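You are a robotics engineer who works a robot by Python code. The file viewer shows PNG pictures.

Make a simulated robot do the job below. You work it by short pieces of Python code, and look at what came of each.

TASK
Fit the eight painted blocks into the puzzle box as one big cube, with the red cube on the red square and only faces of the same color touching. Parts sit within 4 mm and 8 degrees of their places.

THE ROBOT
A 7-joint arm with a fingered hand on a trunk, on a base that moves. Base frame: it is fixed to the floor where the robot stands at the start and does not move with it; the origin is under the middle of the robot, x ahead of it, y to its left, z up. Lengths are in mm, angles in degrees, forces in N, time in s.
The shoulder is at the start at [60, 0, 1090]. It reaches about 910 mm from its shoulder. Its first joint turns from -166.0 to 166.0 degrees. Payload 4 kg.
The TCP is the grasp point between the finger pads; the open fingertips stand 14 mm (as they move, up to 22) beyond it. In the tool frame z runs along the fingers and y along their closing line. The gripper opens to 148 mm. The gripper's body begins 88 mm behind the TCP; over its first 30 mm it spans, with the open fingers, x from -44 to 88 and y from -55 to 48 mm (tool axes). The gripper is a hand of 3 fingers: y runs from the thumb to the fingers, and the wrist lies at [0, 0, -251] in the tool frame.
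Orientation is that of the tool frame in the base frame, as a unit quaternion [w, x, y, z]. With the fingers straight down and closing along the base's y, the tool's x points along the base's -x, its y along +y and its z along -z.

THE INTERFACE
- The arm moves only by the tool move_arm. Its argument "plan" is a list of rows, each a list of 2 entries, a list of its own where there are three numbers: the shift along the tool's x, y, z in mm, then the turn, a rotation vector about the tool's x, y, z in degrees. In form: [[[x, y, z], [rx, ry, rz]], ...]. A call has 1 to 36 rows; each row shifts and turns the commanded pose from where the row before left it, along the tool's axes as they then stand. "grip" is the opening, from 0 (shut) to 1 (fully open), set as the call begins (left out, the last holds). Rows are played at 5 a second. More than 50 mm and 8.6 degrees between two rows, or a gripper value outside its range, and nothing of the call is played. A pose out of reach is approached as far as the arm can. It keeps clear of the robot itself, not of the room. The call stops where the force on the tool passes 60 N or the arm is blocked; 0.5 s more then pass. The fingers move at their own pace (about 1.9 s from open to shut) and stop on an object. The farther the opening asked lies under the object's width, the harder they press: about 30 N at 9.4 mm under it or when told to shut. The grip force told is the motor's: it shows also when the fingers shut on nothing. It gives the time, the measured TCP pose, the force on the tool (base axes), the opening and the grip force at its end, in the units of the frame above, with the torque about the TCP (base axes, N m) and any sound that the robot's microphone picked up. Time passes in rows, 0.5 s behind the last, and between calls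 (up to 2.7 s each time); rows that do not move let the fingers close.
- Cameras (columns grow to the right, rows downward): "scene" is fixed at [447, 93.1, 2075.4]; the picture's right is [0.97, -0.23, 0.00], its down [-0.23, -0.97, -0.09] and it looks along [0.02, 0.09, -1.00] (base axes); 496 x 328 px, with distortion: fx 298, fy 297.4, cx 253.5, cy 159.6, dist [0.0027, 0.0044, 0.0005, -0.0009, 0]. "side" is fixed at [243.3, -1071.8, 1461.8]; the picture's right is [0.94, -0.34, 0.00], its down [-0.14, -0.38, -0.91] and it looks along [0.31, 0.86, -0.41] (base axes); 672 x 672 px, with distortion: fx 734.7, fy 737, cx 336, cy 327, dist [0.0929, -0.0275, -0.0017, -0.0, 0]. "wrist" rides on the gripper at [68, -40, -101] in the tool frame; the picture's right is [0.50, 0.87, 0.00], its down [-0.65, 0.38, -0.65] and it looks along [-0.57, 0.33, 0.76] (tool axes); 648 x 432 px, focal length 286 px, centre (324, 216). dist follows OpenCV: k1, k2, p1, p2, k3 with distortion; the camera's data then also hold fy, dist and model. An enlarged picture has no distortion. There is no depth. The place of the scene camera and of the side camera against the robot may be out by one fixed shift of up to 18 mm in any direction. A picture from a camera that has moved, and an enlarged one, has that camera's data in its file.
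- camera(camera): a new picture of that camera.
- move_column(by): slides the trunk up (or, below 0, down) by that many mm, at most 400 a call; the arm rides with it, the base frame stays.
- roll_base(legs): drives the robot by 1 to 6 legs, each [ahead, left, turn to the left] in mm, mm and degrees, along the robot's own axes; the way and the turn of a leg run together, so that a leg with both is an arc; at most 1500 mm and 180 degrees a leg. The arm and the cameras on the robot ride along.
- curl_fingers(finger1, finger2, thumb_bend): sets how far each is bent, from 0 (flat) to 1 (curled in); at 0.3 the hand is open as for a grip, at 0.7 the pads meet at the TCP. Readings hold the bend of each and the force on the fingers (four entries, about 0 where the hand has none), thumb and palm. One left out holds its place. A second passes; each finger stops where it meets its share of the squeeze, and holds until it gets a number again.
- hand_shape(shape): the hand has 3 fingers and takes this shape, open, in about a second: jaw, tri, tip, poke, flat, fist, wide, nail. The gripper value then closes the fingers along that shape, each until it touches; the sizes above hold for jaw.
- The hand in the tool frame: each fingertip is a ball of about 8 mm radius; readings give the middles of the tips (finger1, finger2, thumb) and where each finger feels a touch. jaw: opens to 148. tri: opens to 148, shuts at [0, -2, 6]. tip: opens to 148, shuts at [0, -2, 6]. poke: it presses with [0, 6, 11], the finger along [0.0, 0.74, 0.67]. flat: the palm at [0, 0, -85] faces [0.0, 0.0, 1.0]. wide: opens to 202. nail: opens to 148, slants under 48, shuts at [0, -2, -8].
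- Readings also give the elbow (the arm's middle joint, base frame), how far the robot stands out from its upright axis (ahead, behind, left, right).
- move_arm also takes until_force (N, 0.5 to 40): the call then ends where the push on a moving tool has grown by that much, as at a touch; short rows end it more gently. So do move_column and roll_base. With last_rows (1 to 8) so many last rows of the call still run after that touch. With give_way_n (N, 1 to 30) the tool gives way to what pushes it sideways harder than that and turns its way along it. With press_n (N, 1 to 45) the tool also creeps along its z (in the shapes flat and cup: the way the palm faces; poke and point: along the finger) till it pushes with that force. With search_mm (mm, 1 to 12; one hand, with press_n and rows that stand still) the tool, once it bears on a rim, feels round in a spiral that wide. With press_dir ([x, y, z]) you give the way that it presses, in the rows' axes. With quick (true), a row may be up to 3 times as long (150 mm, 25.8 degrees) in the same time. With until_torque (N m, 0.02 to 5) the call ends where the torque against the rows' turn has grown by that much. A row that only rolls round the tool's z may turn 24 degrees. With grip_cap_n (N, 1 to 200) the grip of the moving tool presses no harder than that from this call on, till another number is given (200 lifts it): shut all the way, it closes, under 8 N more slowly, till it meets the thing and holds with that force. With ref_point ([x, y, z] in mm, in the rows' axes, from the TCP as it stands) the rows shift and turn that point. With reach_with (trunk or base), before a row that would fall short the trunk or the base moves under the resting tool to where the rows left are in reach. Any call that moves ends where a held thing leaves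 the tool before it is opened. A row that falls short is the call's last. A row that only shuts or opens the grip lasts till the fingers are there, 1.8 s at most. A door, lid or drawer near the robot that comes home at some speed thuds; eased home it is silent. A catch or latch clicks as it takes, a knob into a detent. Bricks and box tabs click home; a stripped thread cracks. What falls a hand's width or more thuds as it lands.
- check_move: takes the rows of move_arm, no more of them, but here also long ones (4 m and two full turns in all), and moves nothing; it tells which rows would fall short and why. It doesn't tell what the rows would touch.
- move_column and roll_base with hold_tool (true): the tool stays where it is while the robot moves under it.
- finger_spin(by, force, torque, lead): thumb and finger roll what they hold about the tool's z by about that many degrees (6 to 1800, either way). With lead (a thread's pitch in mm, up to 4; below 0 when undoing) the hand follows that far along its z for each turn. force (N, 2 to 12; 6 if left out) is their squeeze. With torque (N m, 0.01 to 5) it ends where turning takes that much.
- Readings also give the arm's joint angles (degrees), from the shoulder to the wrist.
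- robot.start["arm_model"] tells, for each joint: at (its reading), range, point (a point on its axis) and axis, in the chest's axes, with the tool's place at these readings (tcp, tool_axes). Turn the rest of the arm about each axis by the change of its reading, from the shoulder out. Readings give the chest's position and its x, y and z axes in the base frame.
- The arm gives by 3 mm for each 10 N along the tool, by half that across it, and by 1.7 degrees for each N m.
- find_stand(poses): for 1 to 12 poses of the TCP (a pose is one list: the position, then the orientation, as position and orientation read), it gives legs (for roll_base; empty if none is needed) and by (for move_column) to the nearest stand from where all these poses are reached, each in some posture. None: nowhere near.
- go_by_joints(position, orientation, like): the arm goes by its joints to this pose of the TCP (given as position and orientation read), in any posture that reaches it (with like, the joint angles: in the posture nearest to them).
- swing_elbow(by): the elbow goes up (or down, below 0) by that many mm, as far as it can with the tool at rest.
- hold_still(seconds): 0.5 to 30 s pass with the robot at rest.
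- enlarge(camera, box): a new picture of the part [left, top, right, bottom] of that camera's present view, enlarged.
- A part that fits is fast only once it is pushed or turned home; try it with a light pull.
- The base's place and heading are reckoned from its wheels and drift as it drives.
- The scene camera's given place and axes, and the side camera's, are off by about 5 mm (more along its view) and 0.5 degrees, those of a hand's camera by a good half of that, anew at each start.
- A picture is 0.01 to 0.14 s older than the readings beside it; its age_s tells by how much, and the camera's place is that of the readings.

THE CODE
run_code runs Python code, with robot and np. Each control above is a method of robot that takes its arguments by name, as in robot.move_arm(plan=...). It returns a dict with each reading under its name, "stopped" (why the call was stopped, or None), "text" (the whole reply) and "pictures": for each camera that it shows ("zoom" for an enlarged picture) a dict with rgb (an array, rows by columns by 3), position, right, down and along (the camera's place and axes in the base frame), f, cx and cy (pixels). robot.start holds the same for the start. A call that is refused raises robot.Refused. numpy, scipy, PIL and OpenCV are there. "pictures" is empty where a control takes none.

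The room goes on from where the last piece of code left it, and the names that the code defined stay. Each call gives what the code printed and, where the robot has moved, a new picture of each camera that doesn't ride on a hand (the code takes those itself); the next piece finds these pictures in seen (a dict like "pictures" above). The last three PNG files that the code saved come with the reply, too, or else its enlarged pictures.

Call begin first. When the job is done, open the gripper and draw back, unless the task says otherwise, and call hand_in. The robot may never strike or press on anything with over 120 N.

Request:
begin()

```text
The code runs in /workdir/runs/start0.
clock: 0.0
position: [435.1, -201.4, 1079.6]
orientation: [0.0, 0.0, 1.0, 0.0]
force: [-0.1, 0.3, 0.6]
torque: [-0.03, -0.02, -0.01]
finger_gap: 148.0
grip_force: 0.1
shape: jaw
bend: [0.3, 0.3, 0.3]
finger forces: [0.0, 0.1, 0.0, 0.0, 0.1, 0.1]
fingertips: [[71.5, 40.6, 5.4], [-70.7, 40.7, 6.6], [-0.3, -83.0, 5.5]]
joint angles: [17.7, 12.9, -12.5, 98.1, 3.0, 69.2, -121.0]
elbow: [160.6, -41.1, 1411.9]
trunk travel left (down, up): [-525.0, 65.0]
robot x, y, heading: [-0.7, -2.7, 0.0]
stands out: [517.0, 285.0, 342.0, 292.0]
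chest position: [-0.1, -1.1, 1090.8]
chest axes: [[1.0, 0.0, 0.0], [0.0, 1.0, 0.0], [0.0, 0.0, 1.0]]
at 0 s; pictures: scene, side
```

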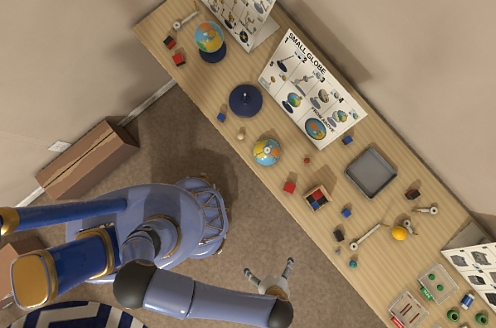

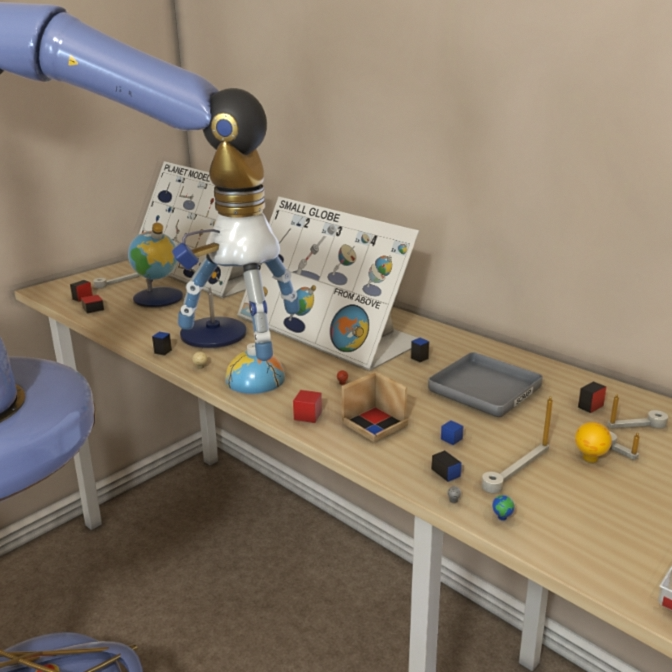

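```python
import numpy as np, cv2, json
from PIL import Image
print(robot.start.keys())
for k,v in robot.start.items():
    if k not in ('pictures',): print(k, v)
for k,v in robot.start['pictures'].items():
    print(k, {a:b for a,b in v.items() if a!='rgb'})
r=robot.enlarge(camera='side', box=[280,330,480,530])
print(r['text']); print({a:b for a,b in r['pictures']['zoom'].items() if a!='rgb'})
Image.fromarray(r['pictures']['zoom']['rgb']).save('a.png')
r=robot.enlarge(camera='scene', box=[270,125,440,265])
Image.fromarray(r['pictures']['zoom']['rgb']).save('b.png')
r=robot.enlarge(camera='scene', box=[140,0,290,150])
Image.fromarray(r['pictures']['zoom']['rgb']).save('c.png')
```

```text
dict_keys(['stopped', 'text', 'clock', 'position', 'orientation', 'force', 'torque', 'finger_gap', 'grip_force', 'shape', 'bend', 'finger forces', 'fingertips', 'joint angles', 'elbow', 'trunk travel left (down, up)', 'robot x, y, heading', 'stands out', 'chest position', 'chest axes', 'pictures', 'arm_model'])
stopped None
text clock: 0.0
position: [435.1, -201.4, 1079.6]
orientation: [0.0, 0.0, 1.0, 0.0]
force: [-0.1, 0.3, 0.6]
torque: [-0.03, -0.02, -0.01]
finger_gap: 148.0
grip_force: 0.1
shape: jaw
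bend: [0.3, 0.3, 0.3]
finger forces: [0.0, 0.1, 0.0, 0.0, 0.1, 0.1]
fingertips: [[71.5, 40.6, 5.4], [-70.7, 40.7, 6.6], [-0.3, -83.0, 5.5]]
joint angles: [17.7, 12.9, -12.5, 98.1, 3.0, 69.2, -121.0]
elbow: [160.6, -41.1, 1411.9]
trunk travel left (down, up): [-525.0, 65.0]
robot x, y, heading: [-0.7, -2.7, 0.0]
stands out: [517.0, 285.0, 342.0, 292.0]
chest position: [-0.1, -1.1, 1090.8]
chest axes: [[1.0, 0.0, 0.0], [0.0, 1.0, 0.0], [0.0, 0.0, 1.0]]
clock 0.0
position [435.1, -201.4, 1079.6]
orientation [0.0, 0.0, 1.0, 0.0]
force [-0.1, 0.3, 0.6]
torque [-0.03, -0.02, -0.01]
finger_gap 148.0
grip_force 0.1
shape jaw
bend [0.3, 0.3, 0.3]
finger forces [0.0, 0.1, 0.0, 0.0, 0.1, 0.1]
fingertips [[71.5, 40.6, 5.4], [-70.7, 40.7, 6.6], [-0.3, -83.0, 5.5]]
joint angles [17.7, 12.9, -12.5, 98.1, 3.0, 69.2, -121.0]
elbow [160.6, -41.1, 1411.9]
trunk travel left (down, up) [-525.0, 65.0]
robot x, y, heading [-0.7, -2.7, 0.0]
stands out [517.0, 285.0, 342.0, 292.0]
chest position [-0.1, -1.1, 1090.8]
chest axes [[1.0, 0.0, 0.0], [0.0, 1.0, 0.0], [0.0, 0.0, 1.0]]
arm_model {'at': [17.68, 12.93, -12.55, 98.13, 3.03, 69.25, -121.01], 'range': [[-164.0, 164.0], [-84.0, 118.0], [-147.0, 147.0], [2.0, 147.0], [-164.0, 164.0], [-115.0, 115.0], [-172.0, 172.0]], 'point': [[60.0, 0.0, -161.7], [60.0, 0.0, 0.2], [81.5, -6.9, 98.6], [162.4, -41.0, 320.3], [257.4, -95.8, 317.7], [433.8, -201.7, 239.8], [433.8, -201.6, 169.8]], 'axis': [[0.0, 0.0, -1.0], [0.3037, 0.9528, 0.0], [0.2132, -0.068, 0.9746], [0.4981, 0.8657, -0.0486], [0.8018, -0.4813, -0.3542], [0.5149, 0.8572, 0.0009], [0.0006, 0.0007, -1.0]], 'slides': [False, False, False, False, False, False, False], 'tcp': [433.9, -201.5, -10.8], 'tool_axes': [[-1.0, -0.0003, -0.0006], [-0.0003, 1.0, 0.0007], [0.0006, 0.0007, -1.0]]}
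scene {'position': array([ 447. ,   93.1, 2075.4]), 'right': array([ 0.9727, -0.2322,  0.    ]), 'down': array([-0.2312, -0.9684, -0.0936]), 'along': array([ 0.0217,  0.0911, -0.9956]), 'f': 298.0, 'cx': 253.5, 'cy': 159.6, 'fy': 297.4, 'dist': array([ 0.0027,  0.0044,  0.0005, -0.0009,  0.    ]), 'model': 'radial', 'age_s': 0.11}
wrist {'position': array([ 365.9, -241.6, 1180.2]), 'right': array([-4.995e-01,  8.663e-01, -5.000e-04]), 'down': array([0.6556, 0.3784, 0.6534]), 'along': array([ 0.5663,  0.326 , -0.757 ]), 'f': 286.4, 'cx': 324.0, 'cy': 216.0, 'age_s': 0.043}
side {'position': array([  243.3, -1071.8,  1461.8]), 'right': array([ 0.941 , -0.3385,  0.    ]), 'down': array([-0.1381, -0.3838, -0.913 ]), 'along': array([ 0.309 ,  0.8591, -0.4079]), 'f': 734.7, 'cx': 336.0, 'cy': 327.0, 'fy': 737.0, 'dist': array([ 0.0929, -0.0275, -0.0017, -0.    ,  0.    ]), 'model': 'radial', 'age_s': 0.067}
3.37 times; it has an f, cx and cy of its own
{'position': array([  243.3, -1071.8,  1461.8]), 'right': array([ 0.941 , -0.3385,  0.    ]), 'down': array([-0.1381, -0.3838, -0.913 ]), 'along': array([ 0.309 ,  0.8591, -0.4079]), 'f': 2475.2, 'cx': 188.5, 'cy': -8.2, 'age_s': 0.067}
at 0 s; pictures: a.png, b.png, c.png
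```

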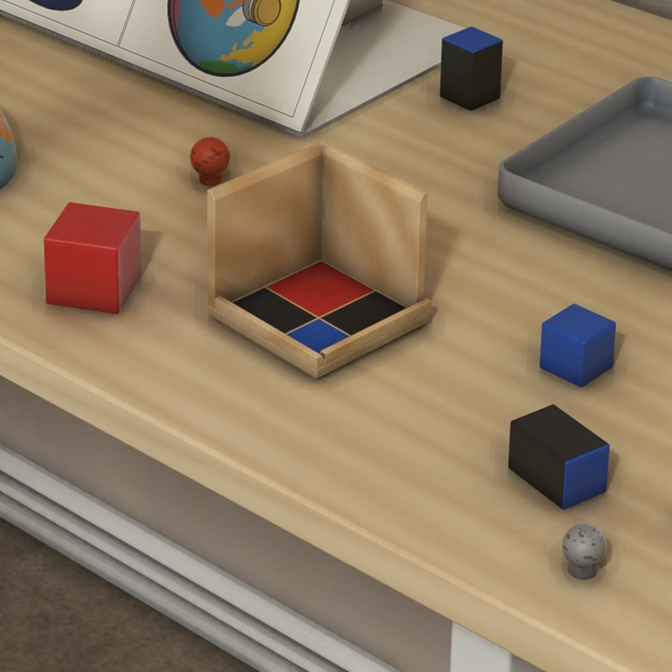

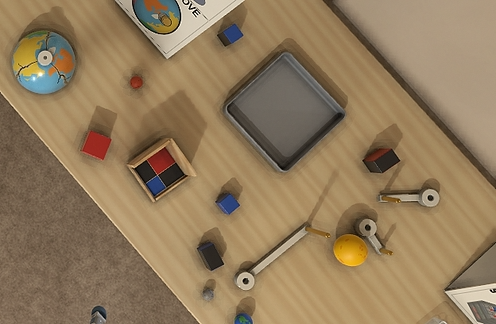

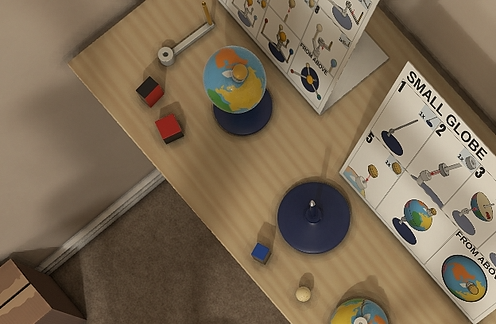

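```python
def zoom(cam, box):
    r=robot.enlarge(camera=cam, box=box)
    return r['pictures']['zoom']
def save(p,name):
    Image.fromarray(p['rgb'] if isinstance(p,dict) else p).save(name)
Z={}
Z['s1']=zoom('side',[60,250,190,380]); save(Z['s1'],'a.png')
Z['s2']=zoom('side',[550,360,672,482]); save(Z['s2'],'b.png')
Z['s3']=zoom('side',[320,350,432,462]); save(Z['s3'],'c.png')
```

```text
at 0 s; pictures: a.png, b.png, c.png
```

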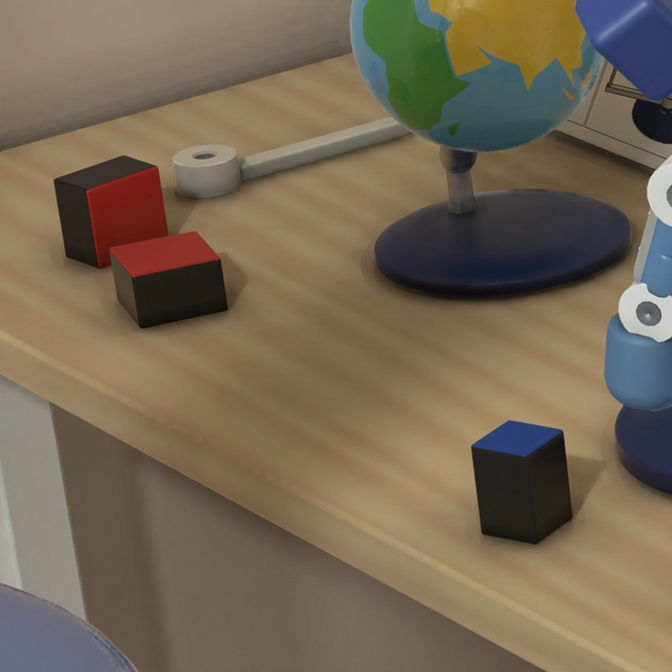

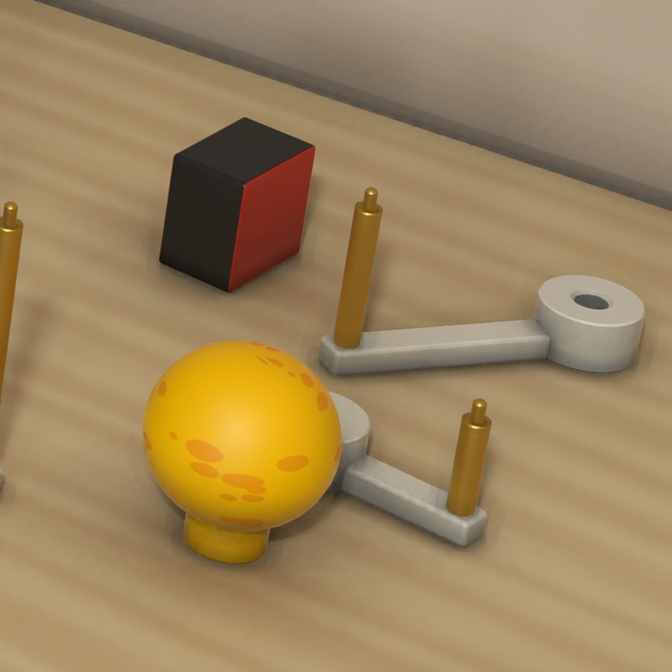

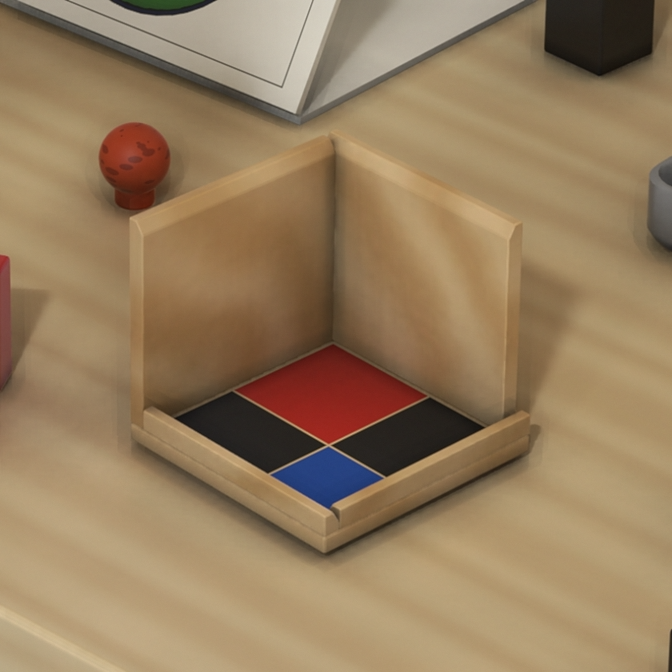

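```python
Z['c1']=zoom('scene',[275,165,358,220]); save(Z['c1'],'a.png')
Z['s4']=zoom('side',[270,360,382,472]); save(Z['s4'],'b.png')
Z['s5']=zoom('side',[400,400,512,512]); save(Z['s5'],'c.png')
def ray(p,u,v):
    x=(u-p['cx'])/p['f']; y=(v-p['cy'])/p.get('fy',p['f'])
    if 'dist' in p:
        K=np.array([[p['f'],0,p['cx']],[0,p.get('fy',p['f']),p['cy']],[0,0,1]])
        x,y=cv2.undistortPoints(np.array([[[u,v]]],float),K,np.array(p['dist']))[0,0]
    d=p['right']*x+p['down']*y+p['along']
    return np.array(p['position'],float), d/np.linalg.norm(d)
def onz(p,u,v,z):
    o,d=ray(p,u,v); return o+d*(z-o[2])/d[2]
def tri(*obs):
    A=np.zeros((3,3));b=np.zeros(3)
    rs=[ray(*o) for o in obs]
    for o,d in rs:
        M=np.eye(3)-np.outer(d,d);A+=M;b+=M@o
    X=np.linalg.solve(A,b)
    return X,[round(float(np.linalg.norm(np.cross(X-o,d))),1) for o,d in rs]
def proj(p,X):
    X=np.atleast_2d(np.array(X,float))-p['position']
    x=X@p['right']/(X@p['along']); y=X@p['down']/(X@p['along'])
    if 'dist' in p:
        k1,k2,p1,p2,k3=p['dist']; r2=x*x+y*y
        s=1+k1*r2+k2*r2*r2+k3*r2**3
        x,y=x*s+2*p1*x*y+p2*(r2+2*x*x), y*s+p1*(r2+2*y*y)+2*p2*x*y
    return np.stack([x*p['f']+p['cx'],y*p.get('fy',p['f'])+p['cy']],1)
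np.set_printoptions(precision=1,suppress=True,linewidth=150)
```

```text
at 0 s; pictures: a.png, b.png, c.png
```

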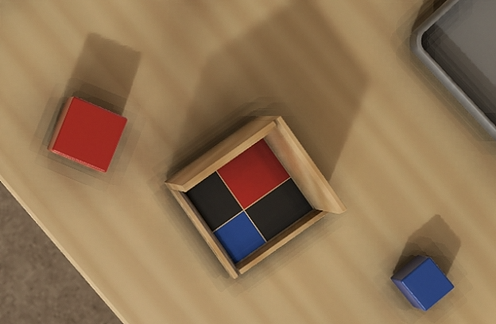

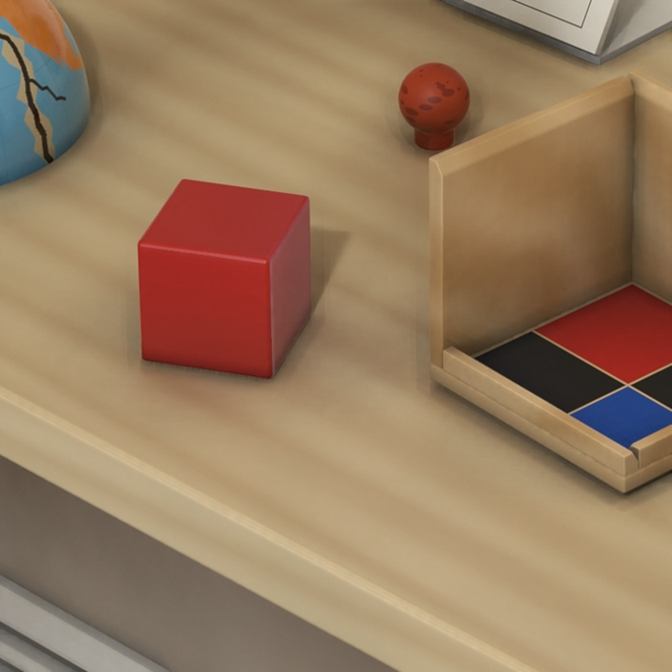

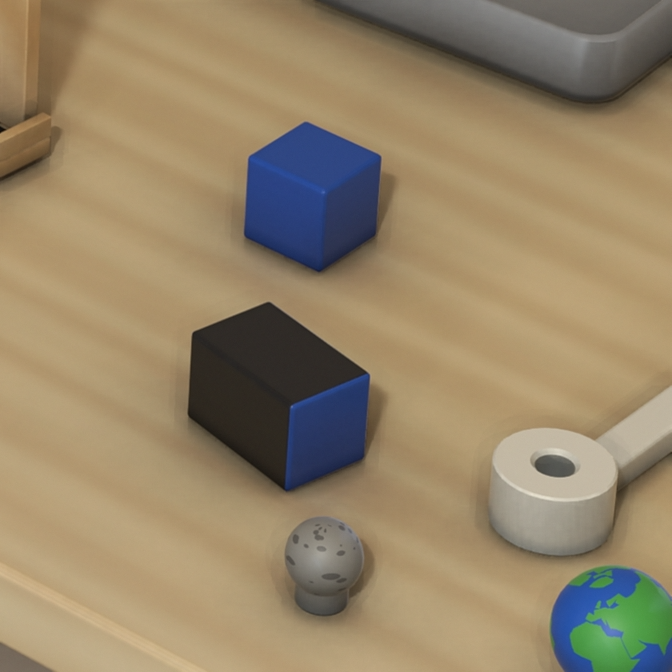

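```python
c1=Z['c1'];s3=Z['s3'];s4=Z['s4'];s5=Z['s5']
print('floor cross',tri((c1,244,209),(s3,329,445)))
print('red-left',tri((c1,217,171),(s3,233,391)))
print('red-right',tri((c1,291,178),(s3,428,397)))
print('red corner',tri((c1,263,138),(s3,333,343)))
print('wall top corner',tri((c1,279,116),(s3,333,134)))
print('wall top L',tri((c1,166,183),(s3,131,218)))
print('wall top R',tri((c1,344,211),(s3,522,225)))
for a,b in [((72,97),(183,180)),((127,119),(309,196)),((106,172),(270,261)),((51,150),(139,243))]:
    print('red top',tri((c1,*a),(s4,*b)))
for a,b in [((429,257),(306,122)),((454,287),(381,155)),((425,311),(324,192)),((401,281),(249,157))]:
    print('blue top',tri((c1,*a),(s5,*b)))
```

```text
floor cross (array([696.9, -24. , 762.1]), [2.3, 2.3])
red-left (array([681.2,   8.6, 766.2]), [4.7, 4.7])
red-right (array([736. ,  -9.8, 762.9]), [2.8, 2.8])
red corner (array([720.6,  24.3, 766.7]), [4.6, 4.6])
wall top corner (array([723.5,  39.7, 831.4]), [2.8, 2.8])
wall top L (array([640.3,  10.9, 830.8]), [3.3, 3.3])
wall top R (array([751.7, -35.4, 832.8]), [1.9, 1.9])
red top (array([590.3,  85.9, 794.7]), [1.0, 1.0])
red top (array([624.4,  61.3, 795.6]), [1.9, 1.9])
red top (array([600.4,  27.7, 795.5]), [1.8, 1.8])
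red top (array([566. ,  52.2, 795. ]), [1.2, 1.2])
blue top (array([815.2, -86.9, 782.6]), [2.5, 2.5])
blue top (array([ 826.7, -111.7,  783.5]), [2.8, 2.8])
blue top (array([ 801.8, -123.5,  783.2]), [2.7, 2.7])
blue top (array([790.6, -98.8, 782.8]), [2.7, 2.7])
at 0 s; pictures: none, as the robot has not moved
```

```python
sc=robot.start['pictures']['scene']; sd=robot.start['pictures']['side']
for n,(u,v,z) in dict(edgeL=(133,27,754),edgeR=(388,327,754),edgeM=(270,189,754),backL=(168,0,754),backR=(470,215,754),backM=(330,62,754),
   slabStandL=(170,43,775),slabFlat=(180,60,770),barL=(221,117,775),barBack=(348,140,775),slabR=(413,194,775),barLy=(339,235,768),blue=(347,212,768),red=(289,187,775),
   globe=(209,38,870),stand=(246,100,760),half=(267,151,780),mars=(307,161,770),moon=(339,251,765),beige=(241,136,770),tray=(371,172,760)).items():
    print(n,onz(sc,u,v,z))
Z['h']=zoom('side',[140,150,360,370]); save(Z['h'],'a.png')
w=robot.camera(camera='wrist'); save(w['pictures']['wrist'],'b.png')
Z['h2']=zoom('scene',[215,240,325,328]); save(Z['h2'],'c.png')
```

```text
edgeL [ 76.2 946.3 754. ]
edgeR [ 863.5 -609.3  754. ]
edgeM [516.3  70.1 754. ]
backL [ 261.5 1038.8  754. ]
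backR [1340.1 -242.4  754. ]
backM [922.9 571.6 754. ]
slabStandL [230.3 819.2 775. ]
slabFlat [256.8 732.7 770. ]
barL [379.2 430.9 775. ]
barBack [901.2 200.  775. ]
slabR [1113.3  -94.3  775. ]
barLy [ 757.7 -190.3  768. ]
blue [ 816.8 -103.7  768. ]
red [597.6  59.7 775. ]
globe [410.7 749.8 870. ]
stand [505.7 485.  760. ]
half [541.5 234.8 780. ]
mars [703.  151.9 770. ]
moon [ 741.  -256.1  765. ]
beige [446.  327.8 770. ]
tray [967.9  39.4 760. ]
at 0 s; pictures: a.png, b.png, c.png
```

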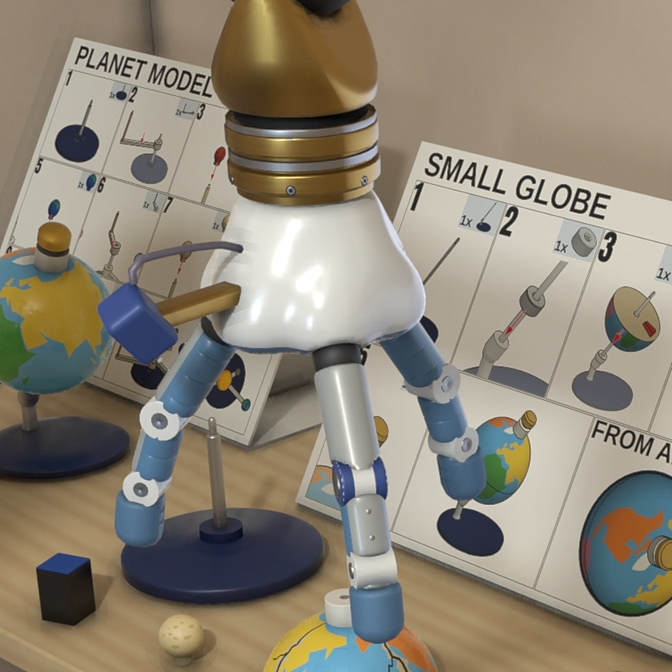

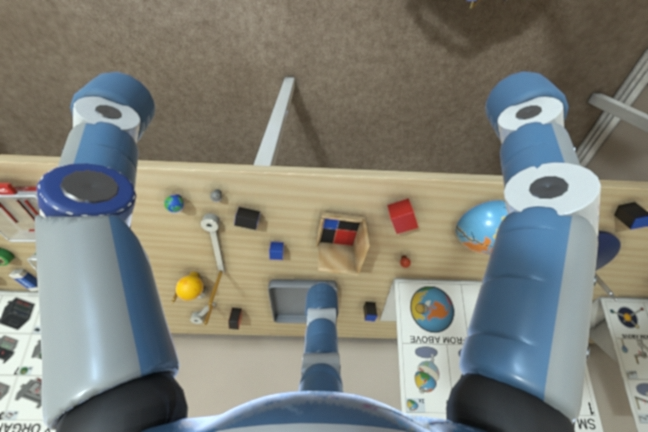

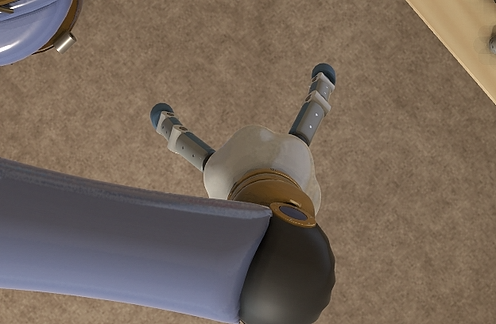

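```python
Z0=[[0,0,0],[0,0,0]]
def show(r):
    print(r['shape'],'gap',r['finger_gap'],'bend',r['bend'],'tips',r['fingertips'],'gf',r['grip_force'])
ims=[]
for sh in ['jaw','tri','tip','nail']:
    r=robot.hand_shape(shape=sh); show(r)
    for g in [0.6,0.4,0.3,0.2,0.1]:
        r=robot.move_arm(plan=[Z0]*3,grip=g); print(g,end=' '); show(r)
        if g==0.3:
            ims.append(zoom('side',[160,230,320,390])['rgb'])
            if sh=='jaw': print(r['text'], r['pictures'].keys())
save(np.vstack([np.hstack(ims[:2]),np.hstack(ims[2:])]),'a.png')
```

```text
jaw gap 148.0 bend [0.3, 0.3, 0.3] tips [[71.5, 40.6, 5.4], [-70.7, 40.7, 6.6], [-0.3, -83.0, 5.5]] gf 0.2
0.6 jaw gap 88.9 bend [0.46, 0.46, 0.46] tips [[45.3, 25.8, 5.4], [-45.3, 26.0, 5.6], [-0.7, -51.7, 5.9]] gf 0.0
0.4 jaw gap 58.5 bend [0.54, 0.54, 0.54] tips [[32.1, 18.9, 6.0], [-31.6, 17.9, 6.1], [0.8, -36.6, 6.6]] gf 0.0
0.3 jaw gap 44.5 bend [0.58, 0.58, 0.58] tips [[25.5, 15.6, 6.7], [-25.7, 14.5, 6.8], [-0.4, -29.2, 6.4]] gf 0.0
clock: 5.8
position: [435.1, -201.4, 1079.5]
orientation: [0.0, 0.0, 1.0, 0.0]
force: [0.0, 0.6, -0.5]
mean force: [0.09, 0.08, 0.05]
torque: [0.01, 0.01, 0.01]
finger_gap: 44.5
grip_force: 0.0
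shape: jaw
bend: [0.58, 0.58, 0.58]
finger forces: [0.0, 0.2, 0.0, 0.0, 0.1, 0.0]
fingertips: [[25.5, 15.6, 6.7], [-25.7, 14.5, 6.8], [-0.4, -29.2, 6.4]]
joint angles: [17.7, 12.9, -12.5, 98.1, 3.0, 69.2, -121.0]
elbow: [160.6, -41.1, 1411.9]
joints allow a turn about the tool's z of: [340.0, -50.0]
trunk travel left (down, up): [-525.0, 65.0]
robot x, y, heading: [-0.7, -2.7, 0.0]
stands out: [499.0, 285.0, 342.0, 272.0]
chest position: [0.0, -1.1, 1090.8]
chest axes: [[1.0, 0.0, 0.0], [0.0, 1.0, 0.0], [0.0, 0.0, 1.0]] dict_keys([])
0.2 jaw gap 29.5 bend [0.62, 0.62, 0.62] tips [[18.7, 11.0, 6.6], [-18.5, 11.6, 5.7], [0.4, -23.2, 7.0]] gf 0.1
0.1 jaw gap 16.0 bend [0.67, 0.67, 0.65] tips [[13.0, 8.0, 5.1], [-13.2, 7.7, 5.3], [-0.1, -16.4, 5.6]] gf 0.0
tri gap 140.8 bend [0.31, 0.31, 0.32] tips [[69.7, 39.4, 4.9], [-69.6, 39.7, 5.0], [0.5, -81.6, 6.8]] gf 0.0
0.6 tri gap 89.0 bend [0.46, 0.46, 0.46] tips [[45.3, 26.2, 5.5], [-45.2, 26.2, 5.6], [0.2, -52.7, 5.9]] gf 0.0
0.4 tri gap 58.1 bend [0.54, 0.54, 0.54] tips [[33.5, 19.5, 5.6], [-33.0, 18.3, 6.2], [-0.4, -37.6, 5.7]] gf 0.2
0.3 tri gap 44.5 bend [0.58, 0.58, 0.58] tips [[25.3, 14.9, 6.1], [-25.7, 15.0, 5.8], [0.2, -30.4, 6.4]] gf 0.1
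0.2 tri gap 29.5 bend [0.63, 0.63, 0.62] tips [[19.3, 11.3, 5.0], [-18.2, 11.2, 4.5], [0.4, -21.6, 5.9]] gf 0.1
0.1 tri gap 15.0 bend [0.67, 0.67, 0.66] tips [[12.7, 6.9, 5.1], [-13.3, 6.8, 4.7], [0.1, -15.1, 5.4]] gf 0.0
tip gap 140.0 bend [0.31, 0.31, 0.32] tips [[70.1, 40.1, 6.6], [-69.4, 39.8, 7.0], [-0.6, -80.8, 5.2]] gf 0.0
0.6 tip gap 89.5 bend [0.46, 0.46, 0.46] tips [[44.9, 26.2, 6.1], [-45.5, 26.0, 5.8], [0.4, -53.1, 6.2]] gf 0.1
0.4 tip gap 58.7 bend [0.54, 0.54, 0.54] tips [[31.4, 19.2, 6.6], [-32.1, 19.2, 6.1], [-0.4, -37.6, 5.9]] gf 0.1
0.3 tip gap 42.9 bend [0.59, 0.59, 0.58] tips [[24.6, 15.2, 5.8], [-25.5, 15.1, 5.5], [-0.2, -29.8, 5.7]] gf 0.1
0.2 tip gap 30.0 bend [0.63, 0.63, 0.62] tips [[18.3, 9.6, 5.5], [-18.2, 9.2, 5.9], [0.2, -22.0, 5.7]] gf 0.0
0.1 tip gap 14.1 bend [0.67, 0.67, 0.66] tips [[11.4, 6.9, 5.0], [-11.9, 7.1, 5.0], [0.2, -14.9, 6.6]] gf 0.0
nail gap 142.9 bend [0.31, 0.31, 0.31] tips [[69.7, 39.4, 6.7], [-69.7, 40.3, 7.0], [0.0, -81.4, 6.7]] gf 0.1
0.6 nail gap 88.9 bend [0.46, 0.46, 0.46] tips [[45.2, 26.2, 6.3], [-45.0, 25.3, 6.7], [0.2, -52.7, 6.0]] gf 0.0
0.4 nail gap 53.5 bend [0.59, 0.59, 0.42] tips [[29.1, 16.4, -2.8], [-29.6, 17.3, -3.0], [-0.6, -34.9, -2.5]] gf 0.1
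0.3 nail gap 46.6 bend [0.62, 0.62, 0.51] tips [[25.7, 15.3, -7.9], [-26.1, 14.4, -8.0], [0.6, -29.8, -7.8]] gf 0.0
0.2 nail gap 27.0 bend [0.68, 0.68, 0.55] tips [[18.4, 10.7, -8.3], [-18.5, 11.2, -8.0], [-0.3, -22.7, -7.8]] gf 0.1
0.1 nail gap 14.9 bend [0.71, 0.71, 0.59] tips [[12.6, 8.1, -8.4], [-13.0, 8.3, -7.8], [0.2, -15.2, -7.7]] gf 0.0
at 35 s; pictures: scene, side, a.png
```

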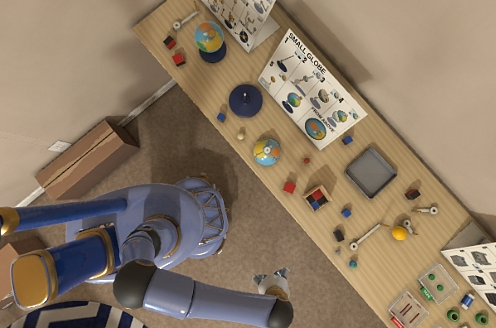

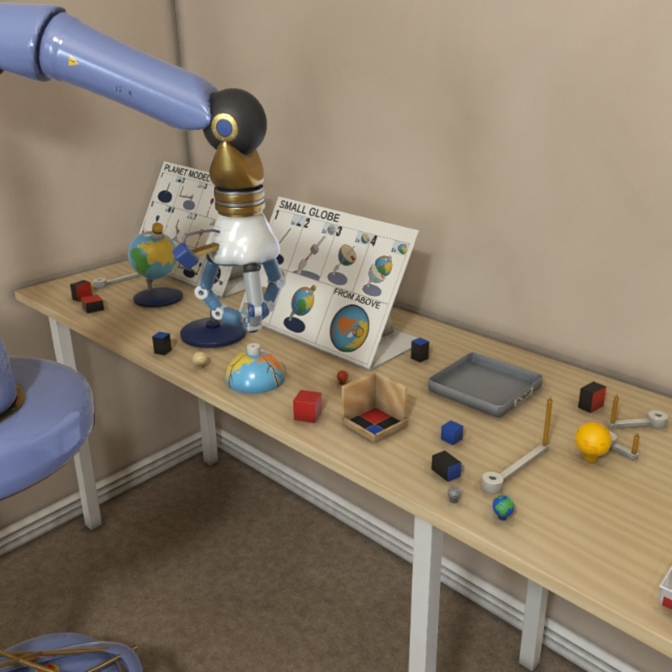

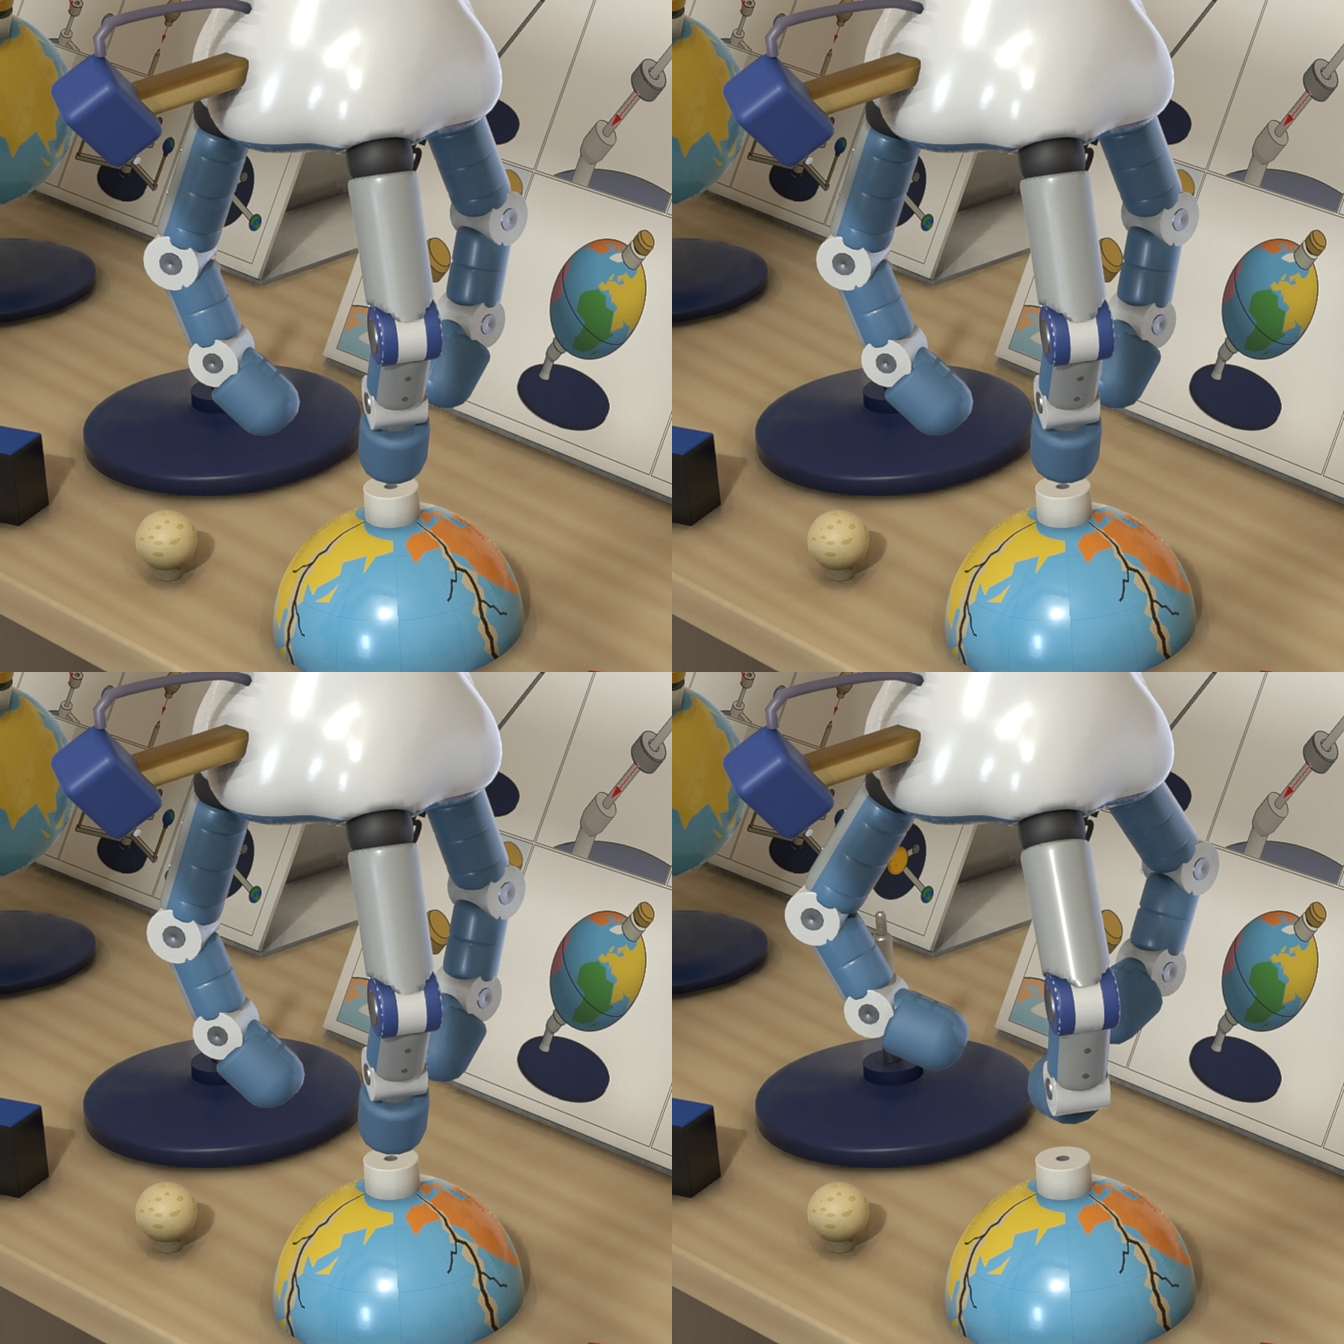

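```python
r=robot.hand_shape(shape='jaw')
FP={}
for b in [0.38,0.47,0.55,0.68]:
    r=robot.curl_fingers(finger1=b,finger2=b,thumb_bend=min(b,0.5)); show(r)
    r=robot.hold_still(seconds=0.7); show(r)
    FP[b]=(zoom('side',[160,230,320,390]),r)
ims=[FP[b][0]['rgb'] for b in FP]
save(np.vstack([np.hstack(ims[:2]),np.hstack(ims[2:])]),'a.png')
w=robot.camera(camera='wrist'); save(w['pictures']['wrist'],'b.png')
print(r['text'])
```

```text
fingers gap 102.0 bend [0.38, 0.38, 0.36] tips [[58.9, 33.8, 5.5], [-58.1, 34.7, 6.4], [0.1, -67.1, 6.0]] gf 0.1
fingers gap 101.1 bend [0.38, 0.38, 0.36] tips [[58.9, 33.8, 5.5], [-58.1, 34.7, 6.4], [0.1, -67.1, 6.0]] gf 0.1
fingers gap 73.1 bend [0.47, 0.47, 0.47] tips [[44.1, 26.4, 6.3], [-43.8, 24.5, 6.2], [-0.6, -50.1, 5.9]] gf 0.0
fingers gap 73.3 bend [0.47, 0.47, 0.47] tips [[44.1, 26.4, 6.3], [-43.8, 24.5, 6.2], [-0.6, -50.1, 5.9]] gf 0.0
fingers gap 55.5 bend [0.55, 0.55, 0.5] tips [[30.4, 17.6, 6.5], [-31.0, 17.4, 5.4], [-0.2, -45.0, 6.2]] gf 0.1
fingers gap 55.6 bend [0.55, 0.55, 0.5] tips [[30.4, 17.6, 6.5], [-31.0, 17.4, 5.4], [-0.2, -45.0, 6.2]] gf 0.1
fingers gap 37.8 bend [0.67, 0.67, 0.5] tips [[11.2, 6.7, 5.8], [-12.8, 5.3, 5.8], [-0.2, -45.0, 6.2]] gf 0.1
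fingers gap 36.8 bend [0.68, 0.68, 0.5] tips [[9.5, 6.1, 6.8], [-10.0, 6.2, 5.0], [-0.2, -45.0, 6.2]] gf 0.0
clock: 42.6
position: [435.1, -201.4, 1079.5]
orientation: [0.0, 0.0, 1.0, 0.0]
force: [-1.2, 0.3, 0.2]
mean force: [-0.16, 0.01, -0.09]
torque: [-0.02, 0.0, -0.03]
finger_gap: 36.8
grip_force: 0.0
shape: fingers
bend: [0.68, 0.68, 0.5]
finger forces: [0.0, 0.1, 0.0, 0.0, 0.1, 0.0]
fingertips: [[9.5, 6.1, 6.8], [-10.0, 6.2, 5.0], [-0.2, -45.0, 6.2]]
joint angles: [17.7, 12.9, -12.5, 98.1, 3.0, 69.2, -121.0]
elbow: [160.6, -41.1, 1411.9]
trunk travel left (down, up): [-525.0, 65.0]
robot x, y, heading: [-0.7, -2.7, 0.0]
stands out: [487.0, 285.0, 342.0, 280.0]
chest position: [0.0, -1.1, 1090.8]
chest axes: [[1.0, 0.0, 0.0], [0.0, 1.0, 0.0], [0.0, 0.0, 1.0]]
at 43 s; pictures: scene, side, a.png, b.png
```

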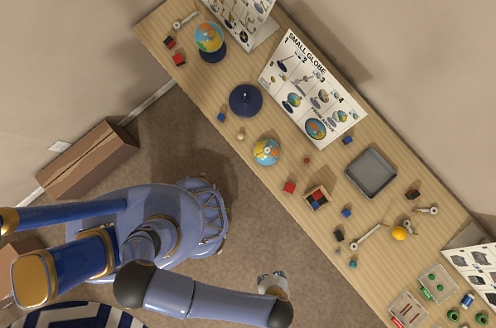

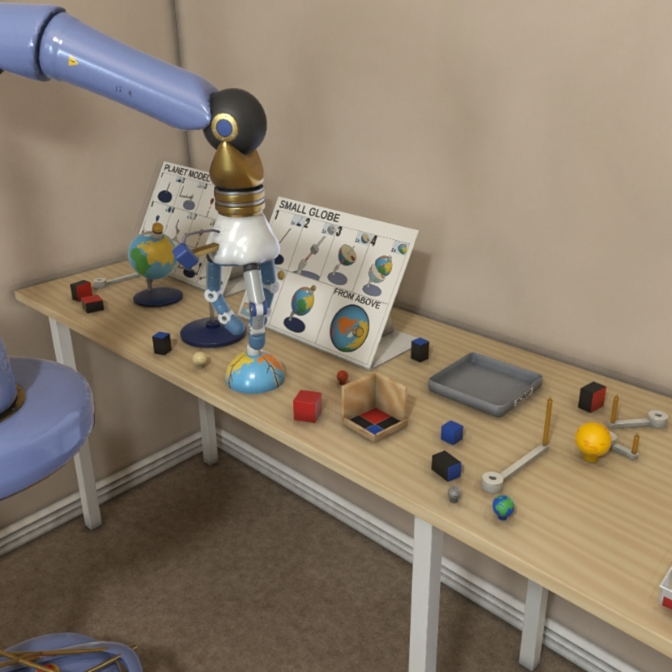

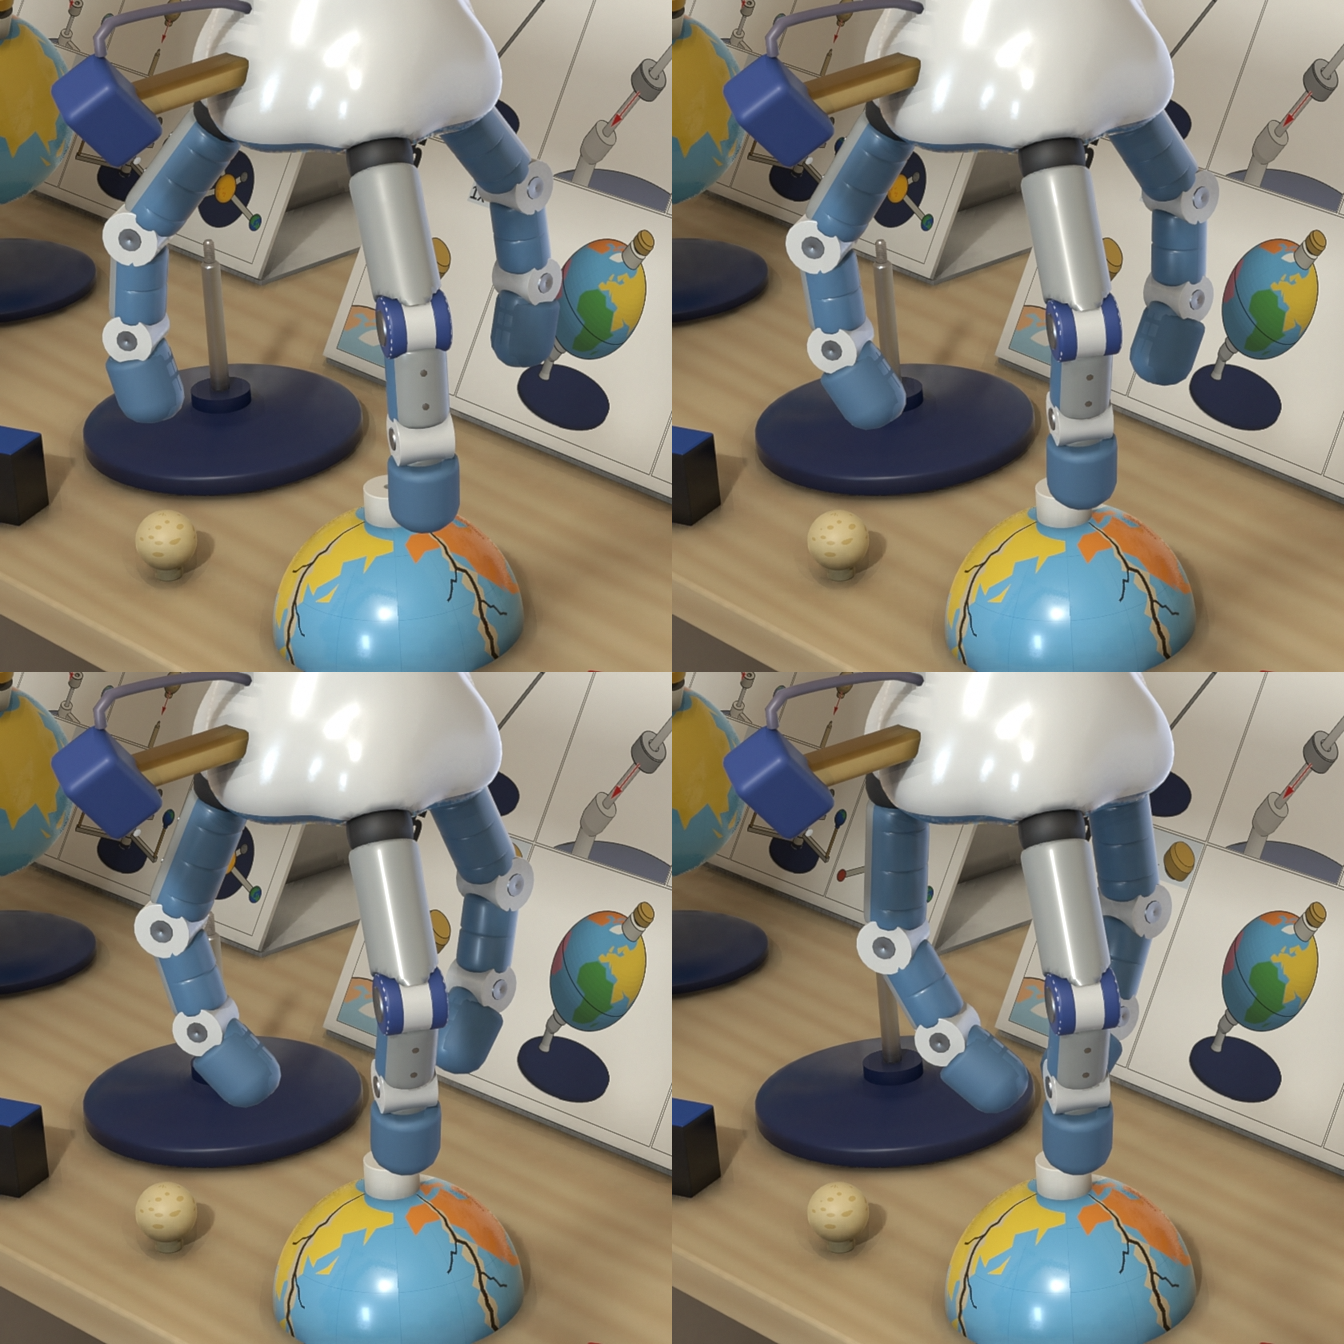

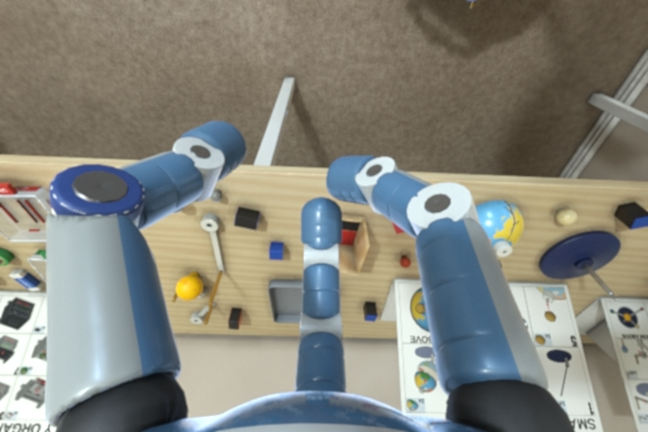

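```python
from scipy.spatial.transform import Rotation as Rot
def q2R(q): return Rot.from_quat([q[1],q[2],q[3],q[0]]).as_matrix()
def R2q(R):
    x,y,z,w=Rot.from_matrix(R).as_quat(); return [float(w),float(x),float(y),float(z)]
P0=np.array([435.1,-201.4,1079.5]);R0=q2R([0,0,1,0])
er=R0@np.array([0.866,0.5,0]); nn=R0@np.array([0.5,-0.866,0])
J={0.38:[(129,241),(127,342)],0.47:[(140,246),(159,349)],0.55:[(162,258),(197,361)],0.68:[(211,275),(266,370)]}
for b in J:
    p,r=FP[b]
    out=[]
    for uv in J[b]:
        o,d=ray(p,*uv); t=((P0+nn*10-o)@nn)/(d@nn); X=o+d*t-P0
        out.append((round(X@er,1),round(-X[2],1)))
    tip=np.array(r['fingertips'][0]); 
    print(b,out,np.hypot(*tip[:2]),proj(p,P0+R0@tip), proj(p,P0+R0@np.array(r['fingertips'][2])))
print(robot.find_stand(poses=[[1113,-94,790,0,0,1,0],[697,-24,790,0,0,1,0]])['text'])
```

```text
0.38 [(np.float64(71.9), np.float64(-41.7)), (np.float64(75.4), np.float64(-7.9))] 67.90913046122738 [[163.9 370.9]] [[426.3 474.3]]
0.47 [(np.float64(68.5), np.float64(-40.3)), (np.float64(65.1), np.float64(-6.3))] 51.39815171774176 [[215.3 375.7]] [[414.2 450.7]]
0.55 [(np.float64(61.7), np.float64(-36.8)), (np.float64(53.0), np.float64(-3.2))] 35.12719744016024 [[264.3 381. ]] [[408.7 445. ]]
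0.68 [(np.float64(46.3), np.float64(-32.3)), (np.float64(30.8), np.float64(-1.8))] 11.289818421923357 [[338.1 386.6]] [[408.7 445. ]]
legs: [[750.0, -525.0, 0.0]]
by: 0.0
at 43 s; pictures: scene, side
```

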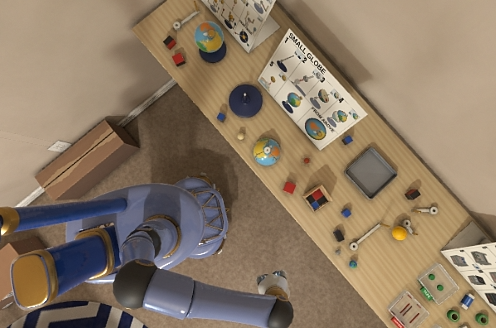

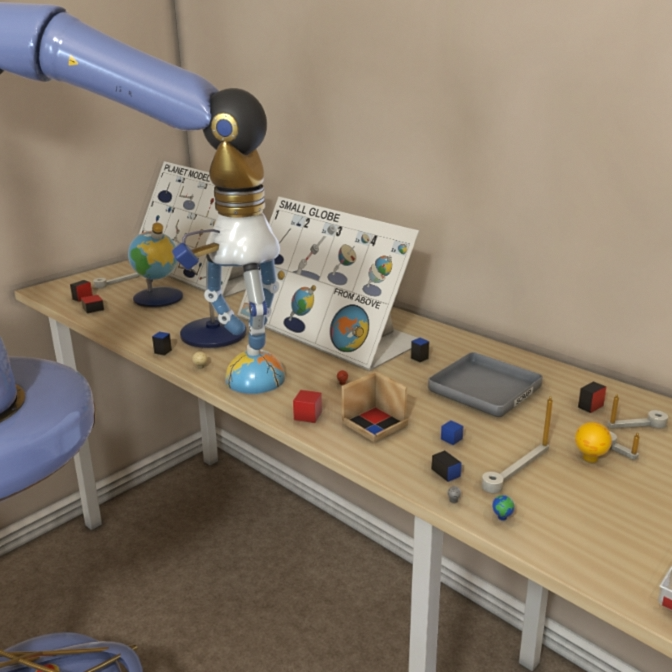

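```python
Z['r1']=zoom('scene',[0,140,280,328]); save(Z['r1'],'a.png')
Z['r2']=zoom('side',[0,272,400,672]); save(Z['r2'],'b.png')
Z['r3']=zoom('scene',[300,160,496,328]); save(Z['r3'],'c.png')
for z in [0,100,300,600,754,850,930,1090]:
    print(z,proj(sc,[0,0,z]),proj(sd,[0,0,z]),proj(sd,[200,-70,z]))
```

```text
0 [[193.3 216. ]] [[ 21.2 836.9]] [[135.4 833. ]]
100 [[190.2 217.4]] [[ 12.9 800.4]] [[130.2 796.4]]
300 [[183.  220.8]] [[ -5.3 721.5]] [[119.  717.5]]
600 [[168.5 227.7]] [[-37.6 585.6]] [[ 99.1 582.2]]
754 [[158.4 232.4]] [[-57.5 505.7]] [[ 86.9 502.9]]
850 [[150.8 236. ]] [[-71.4 451.5]] [[ 78.4 449.3]]
930 [[143.5 239.5]] [[-84.1 403.3]] [[ 70.6 401.8]]
1090 [[125.3 248.1]] [[-112.8  297.4]] [[ 53.  297.6]]
at 43 s; pictures: a.png, b.png, c.png
```

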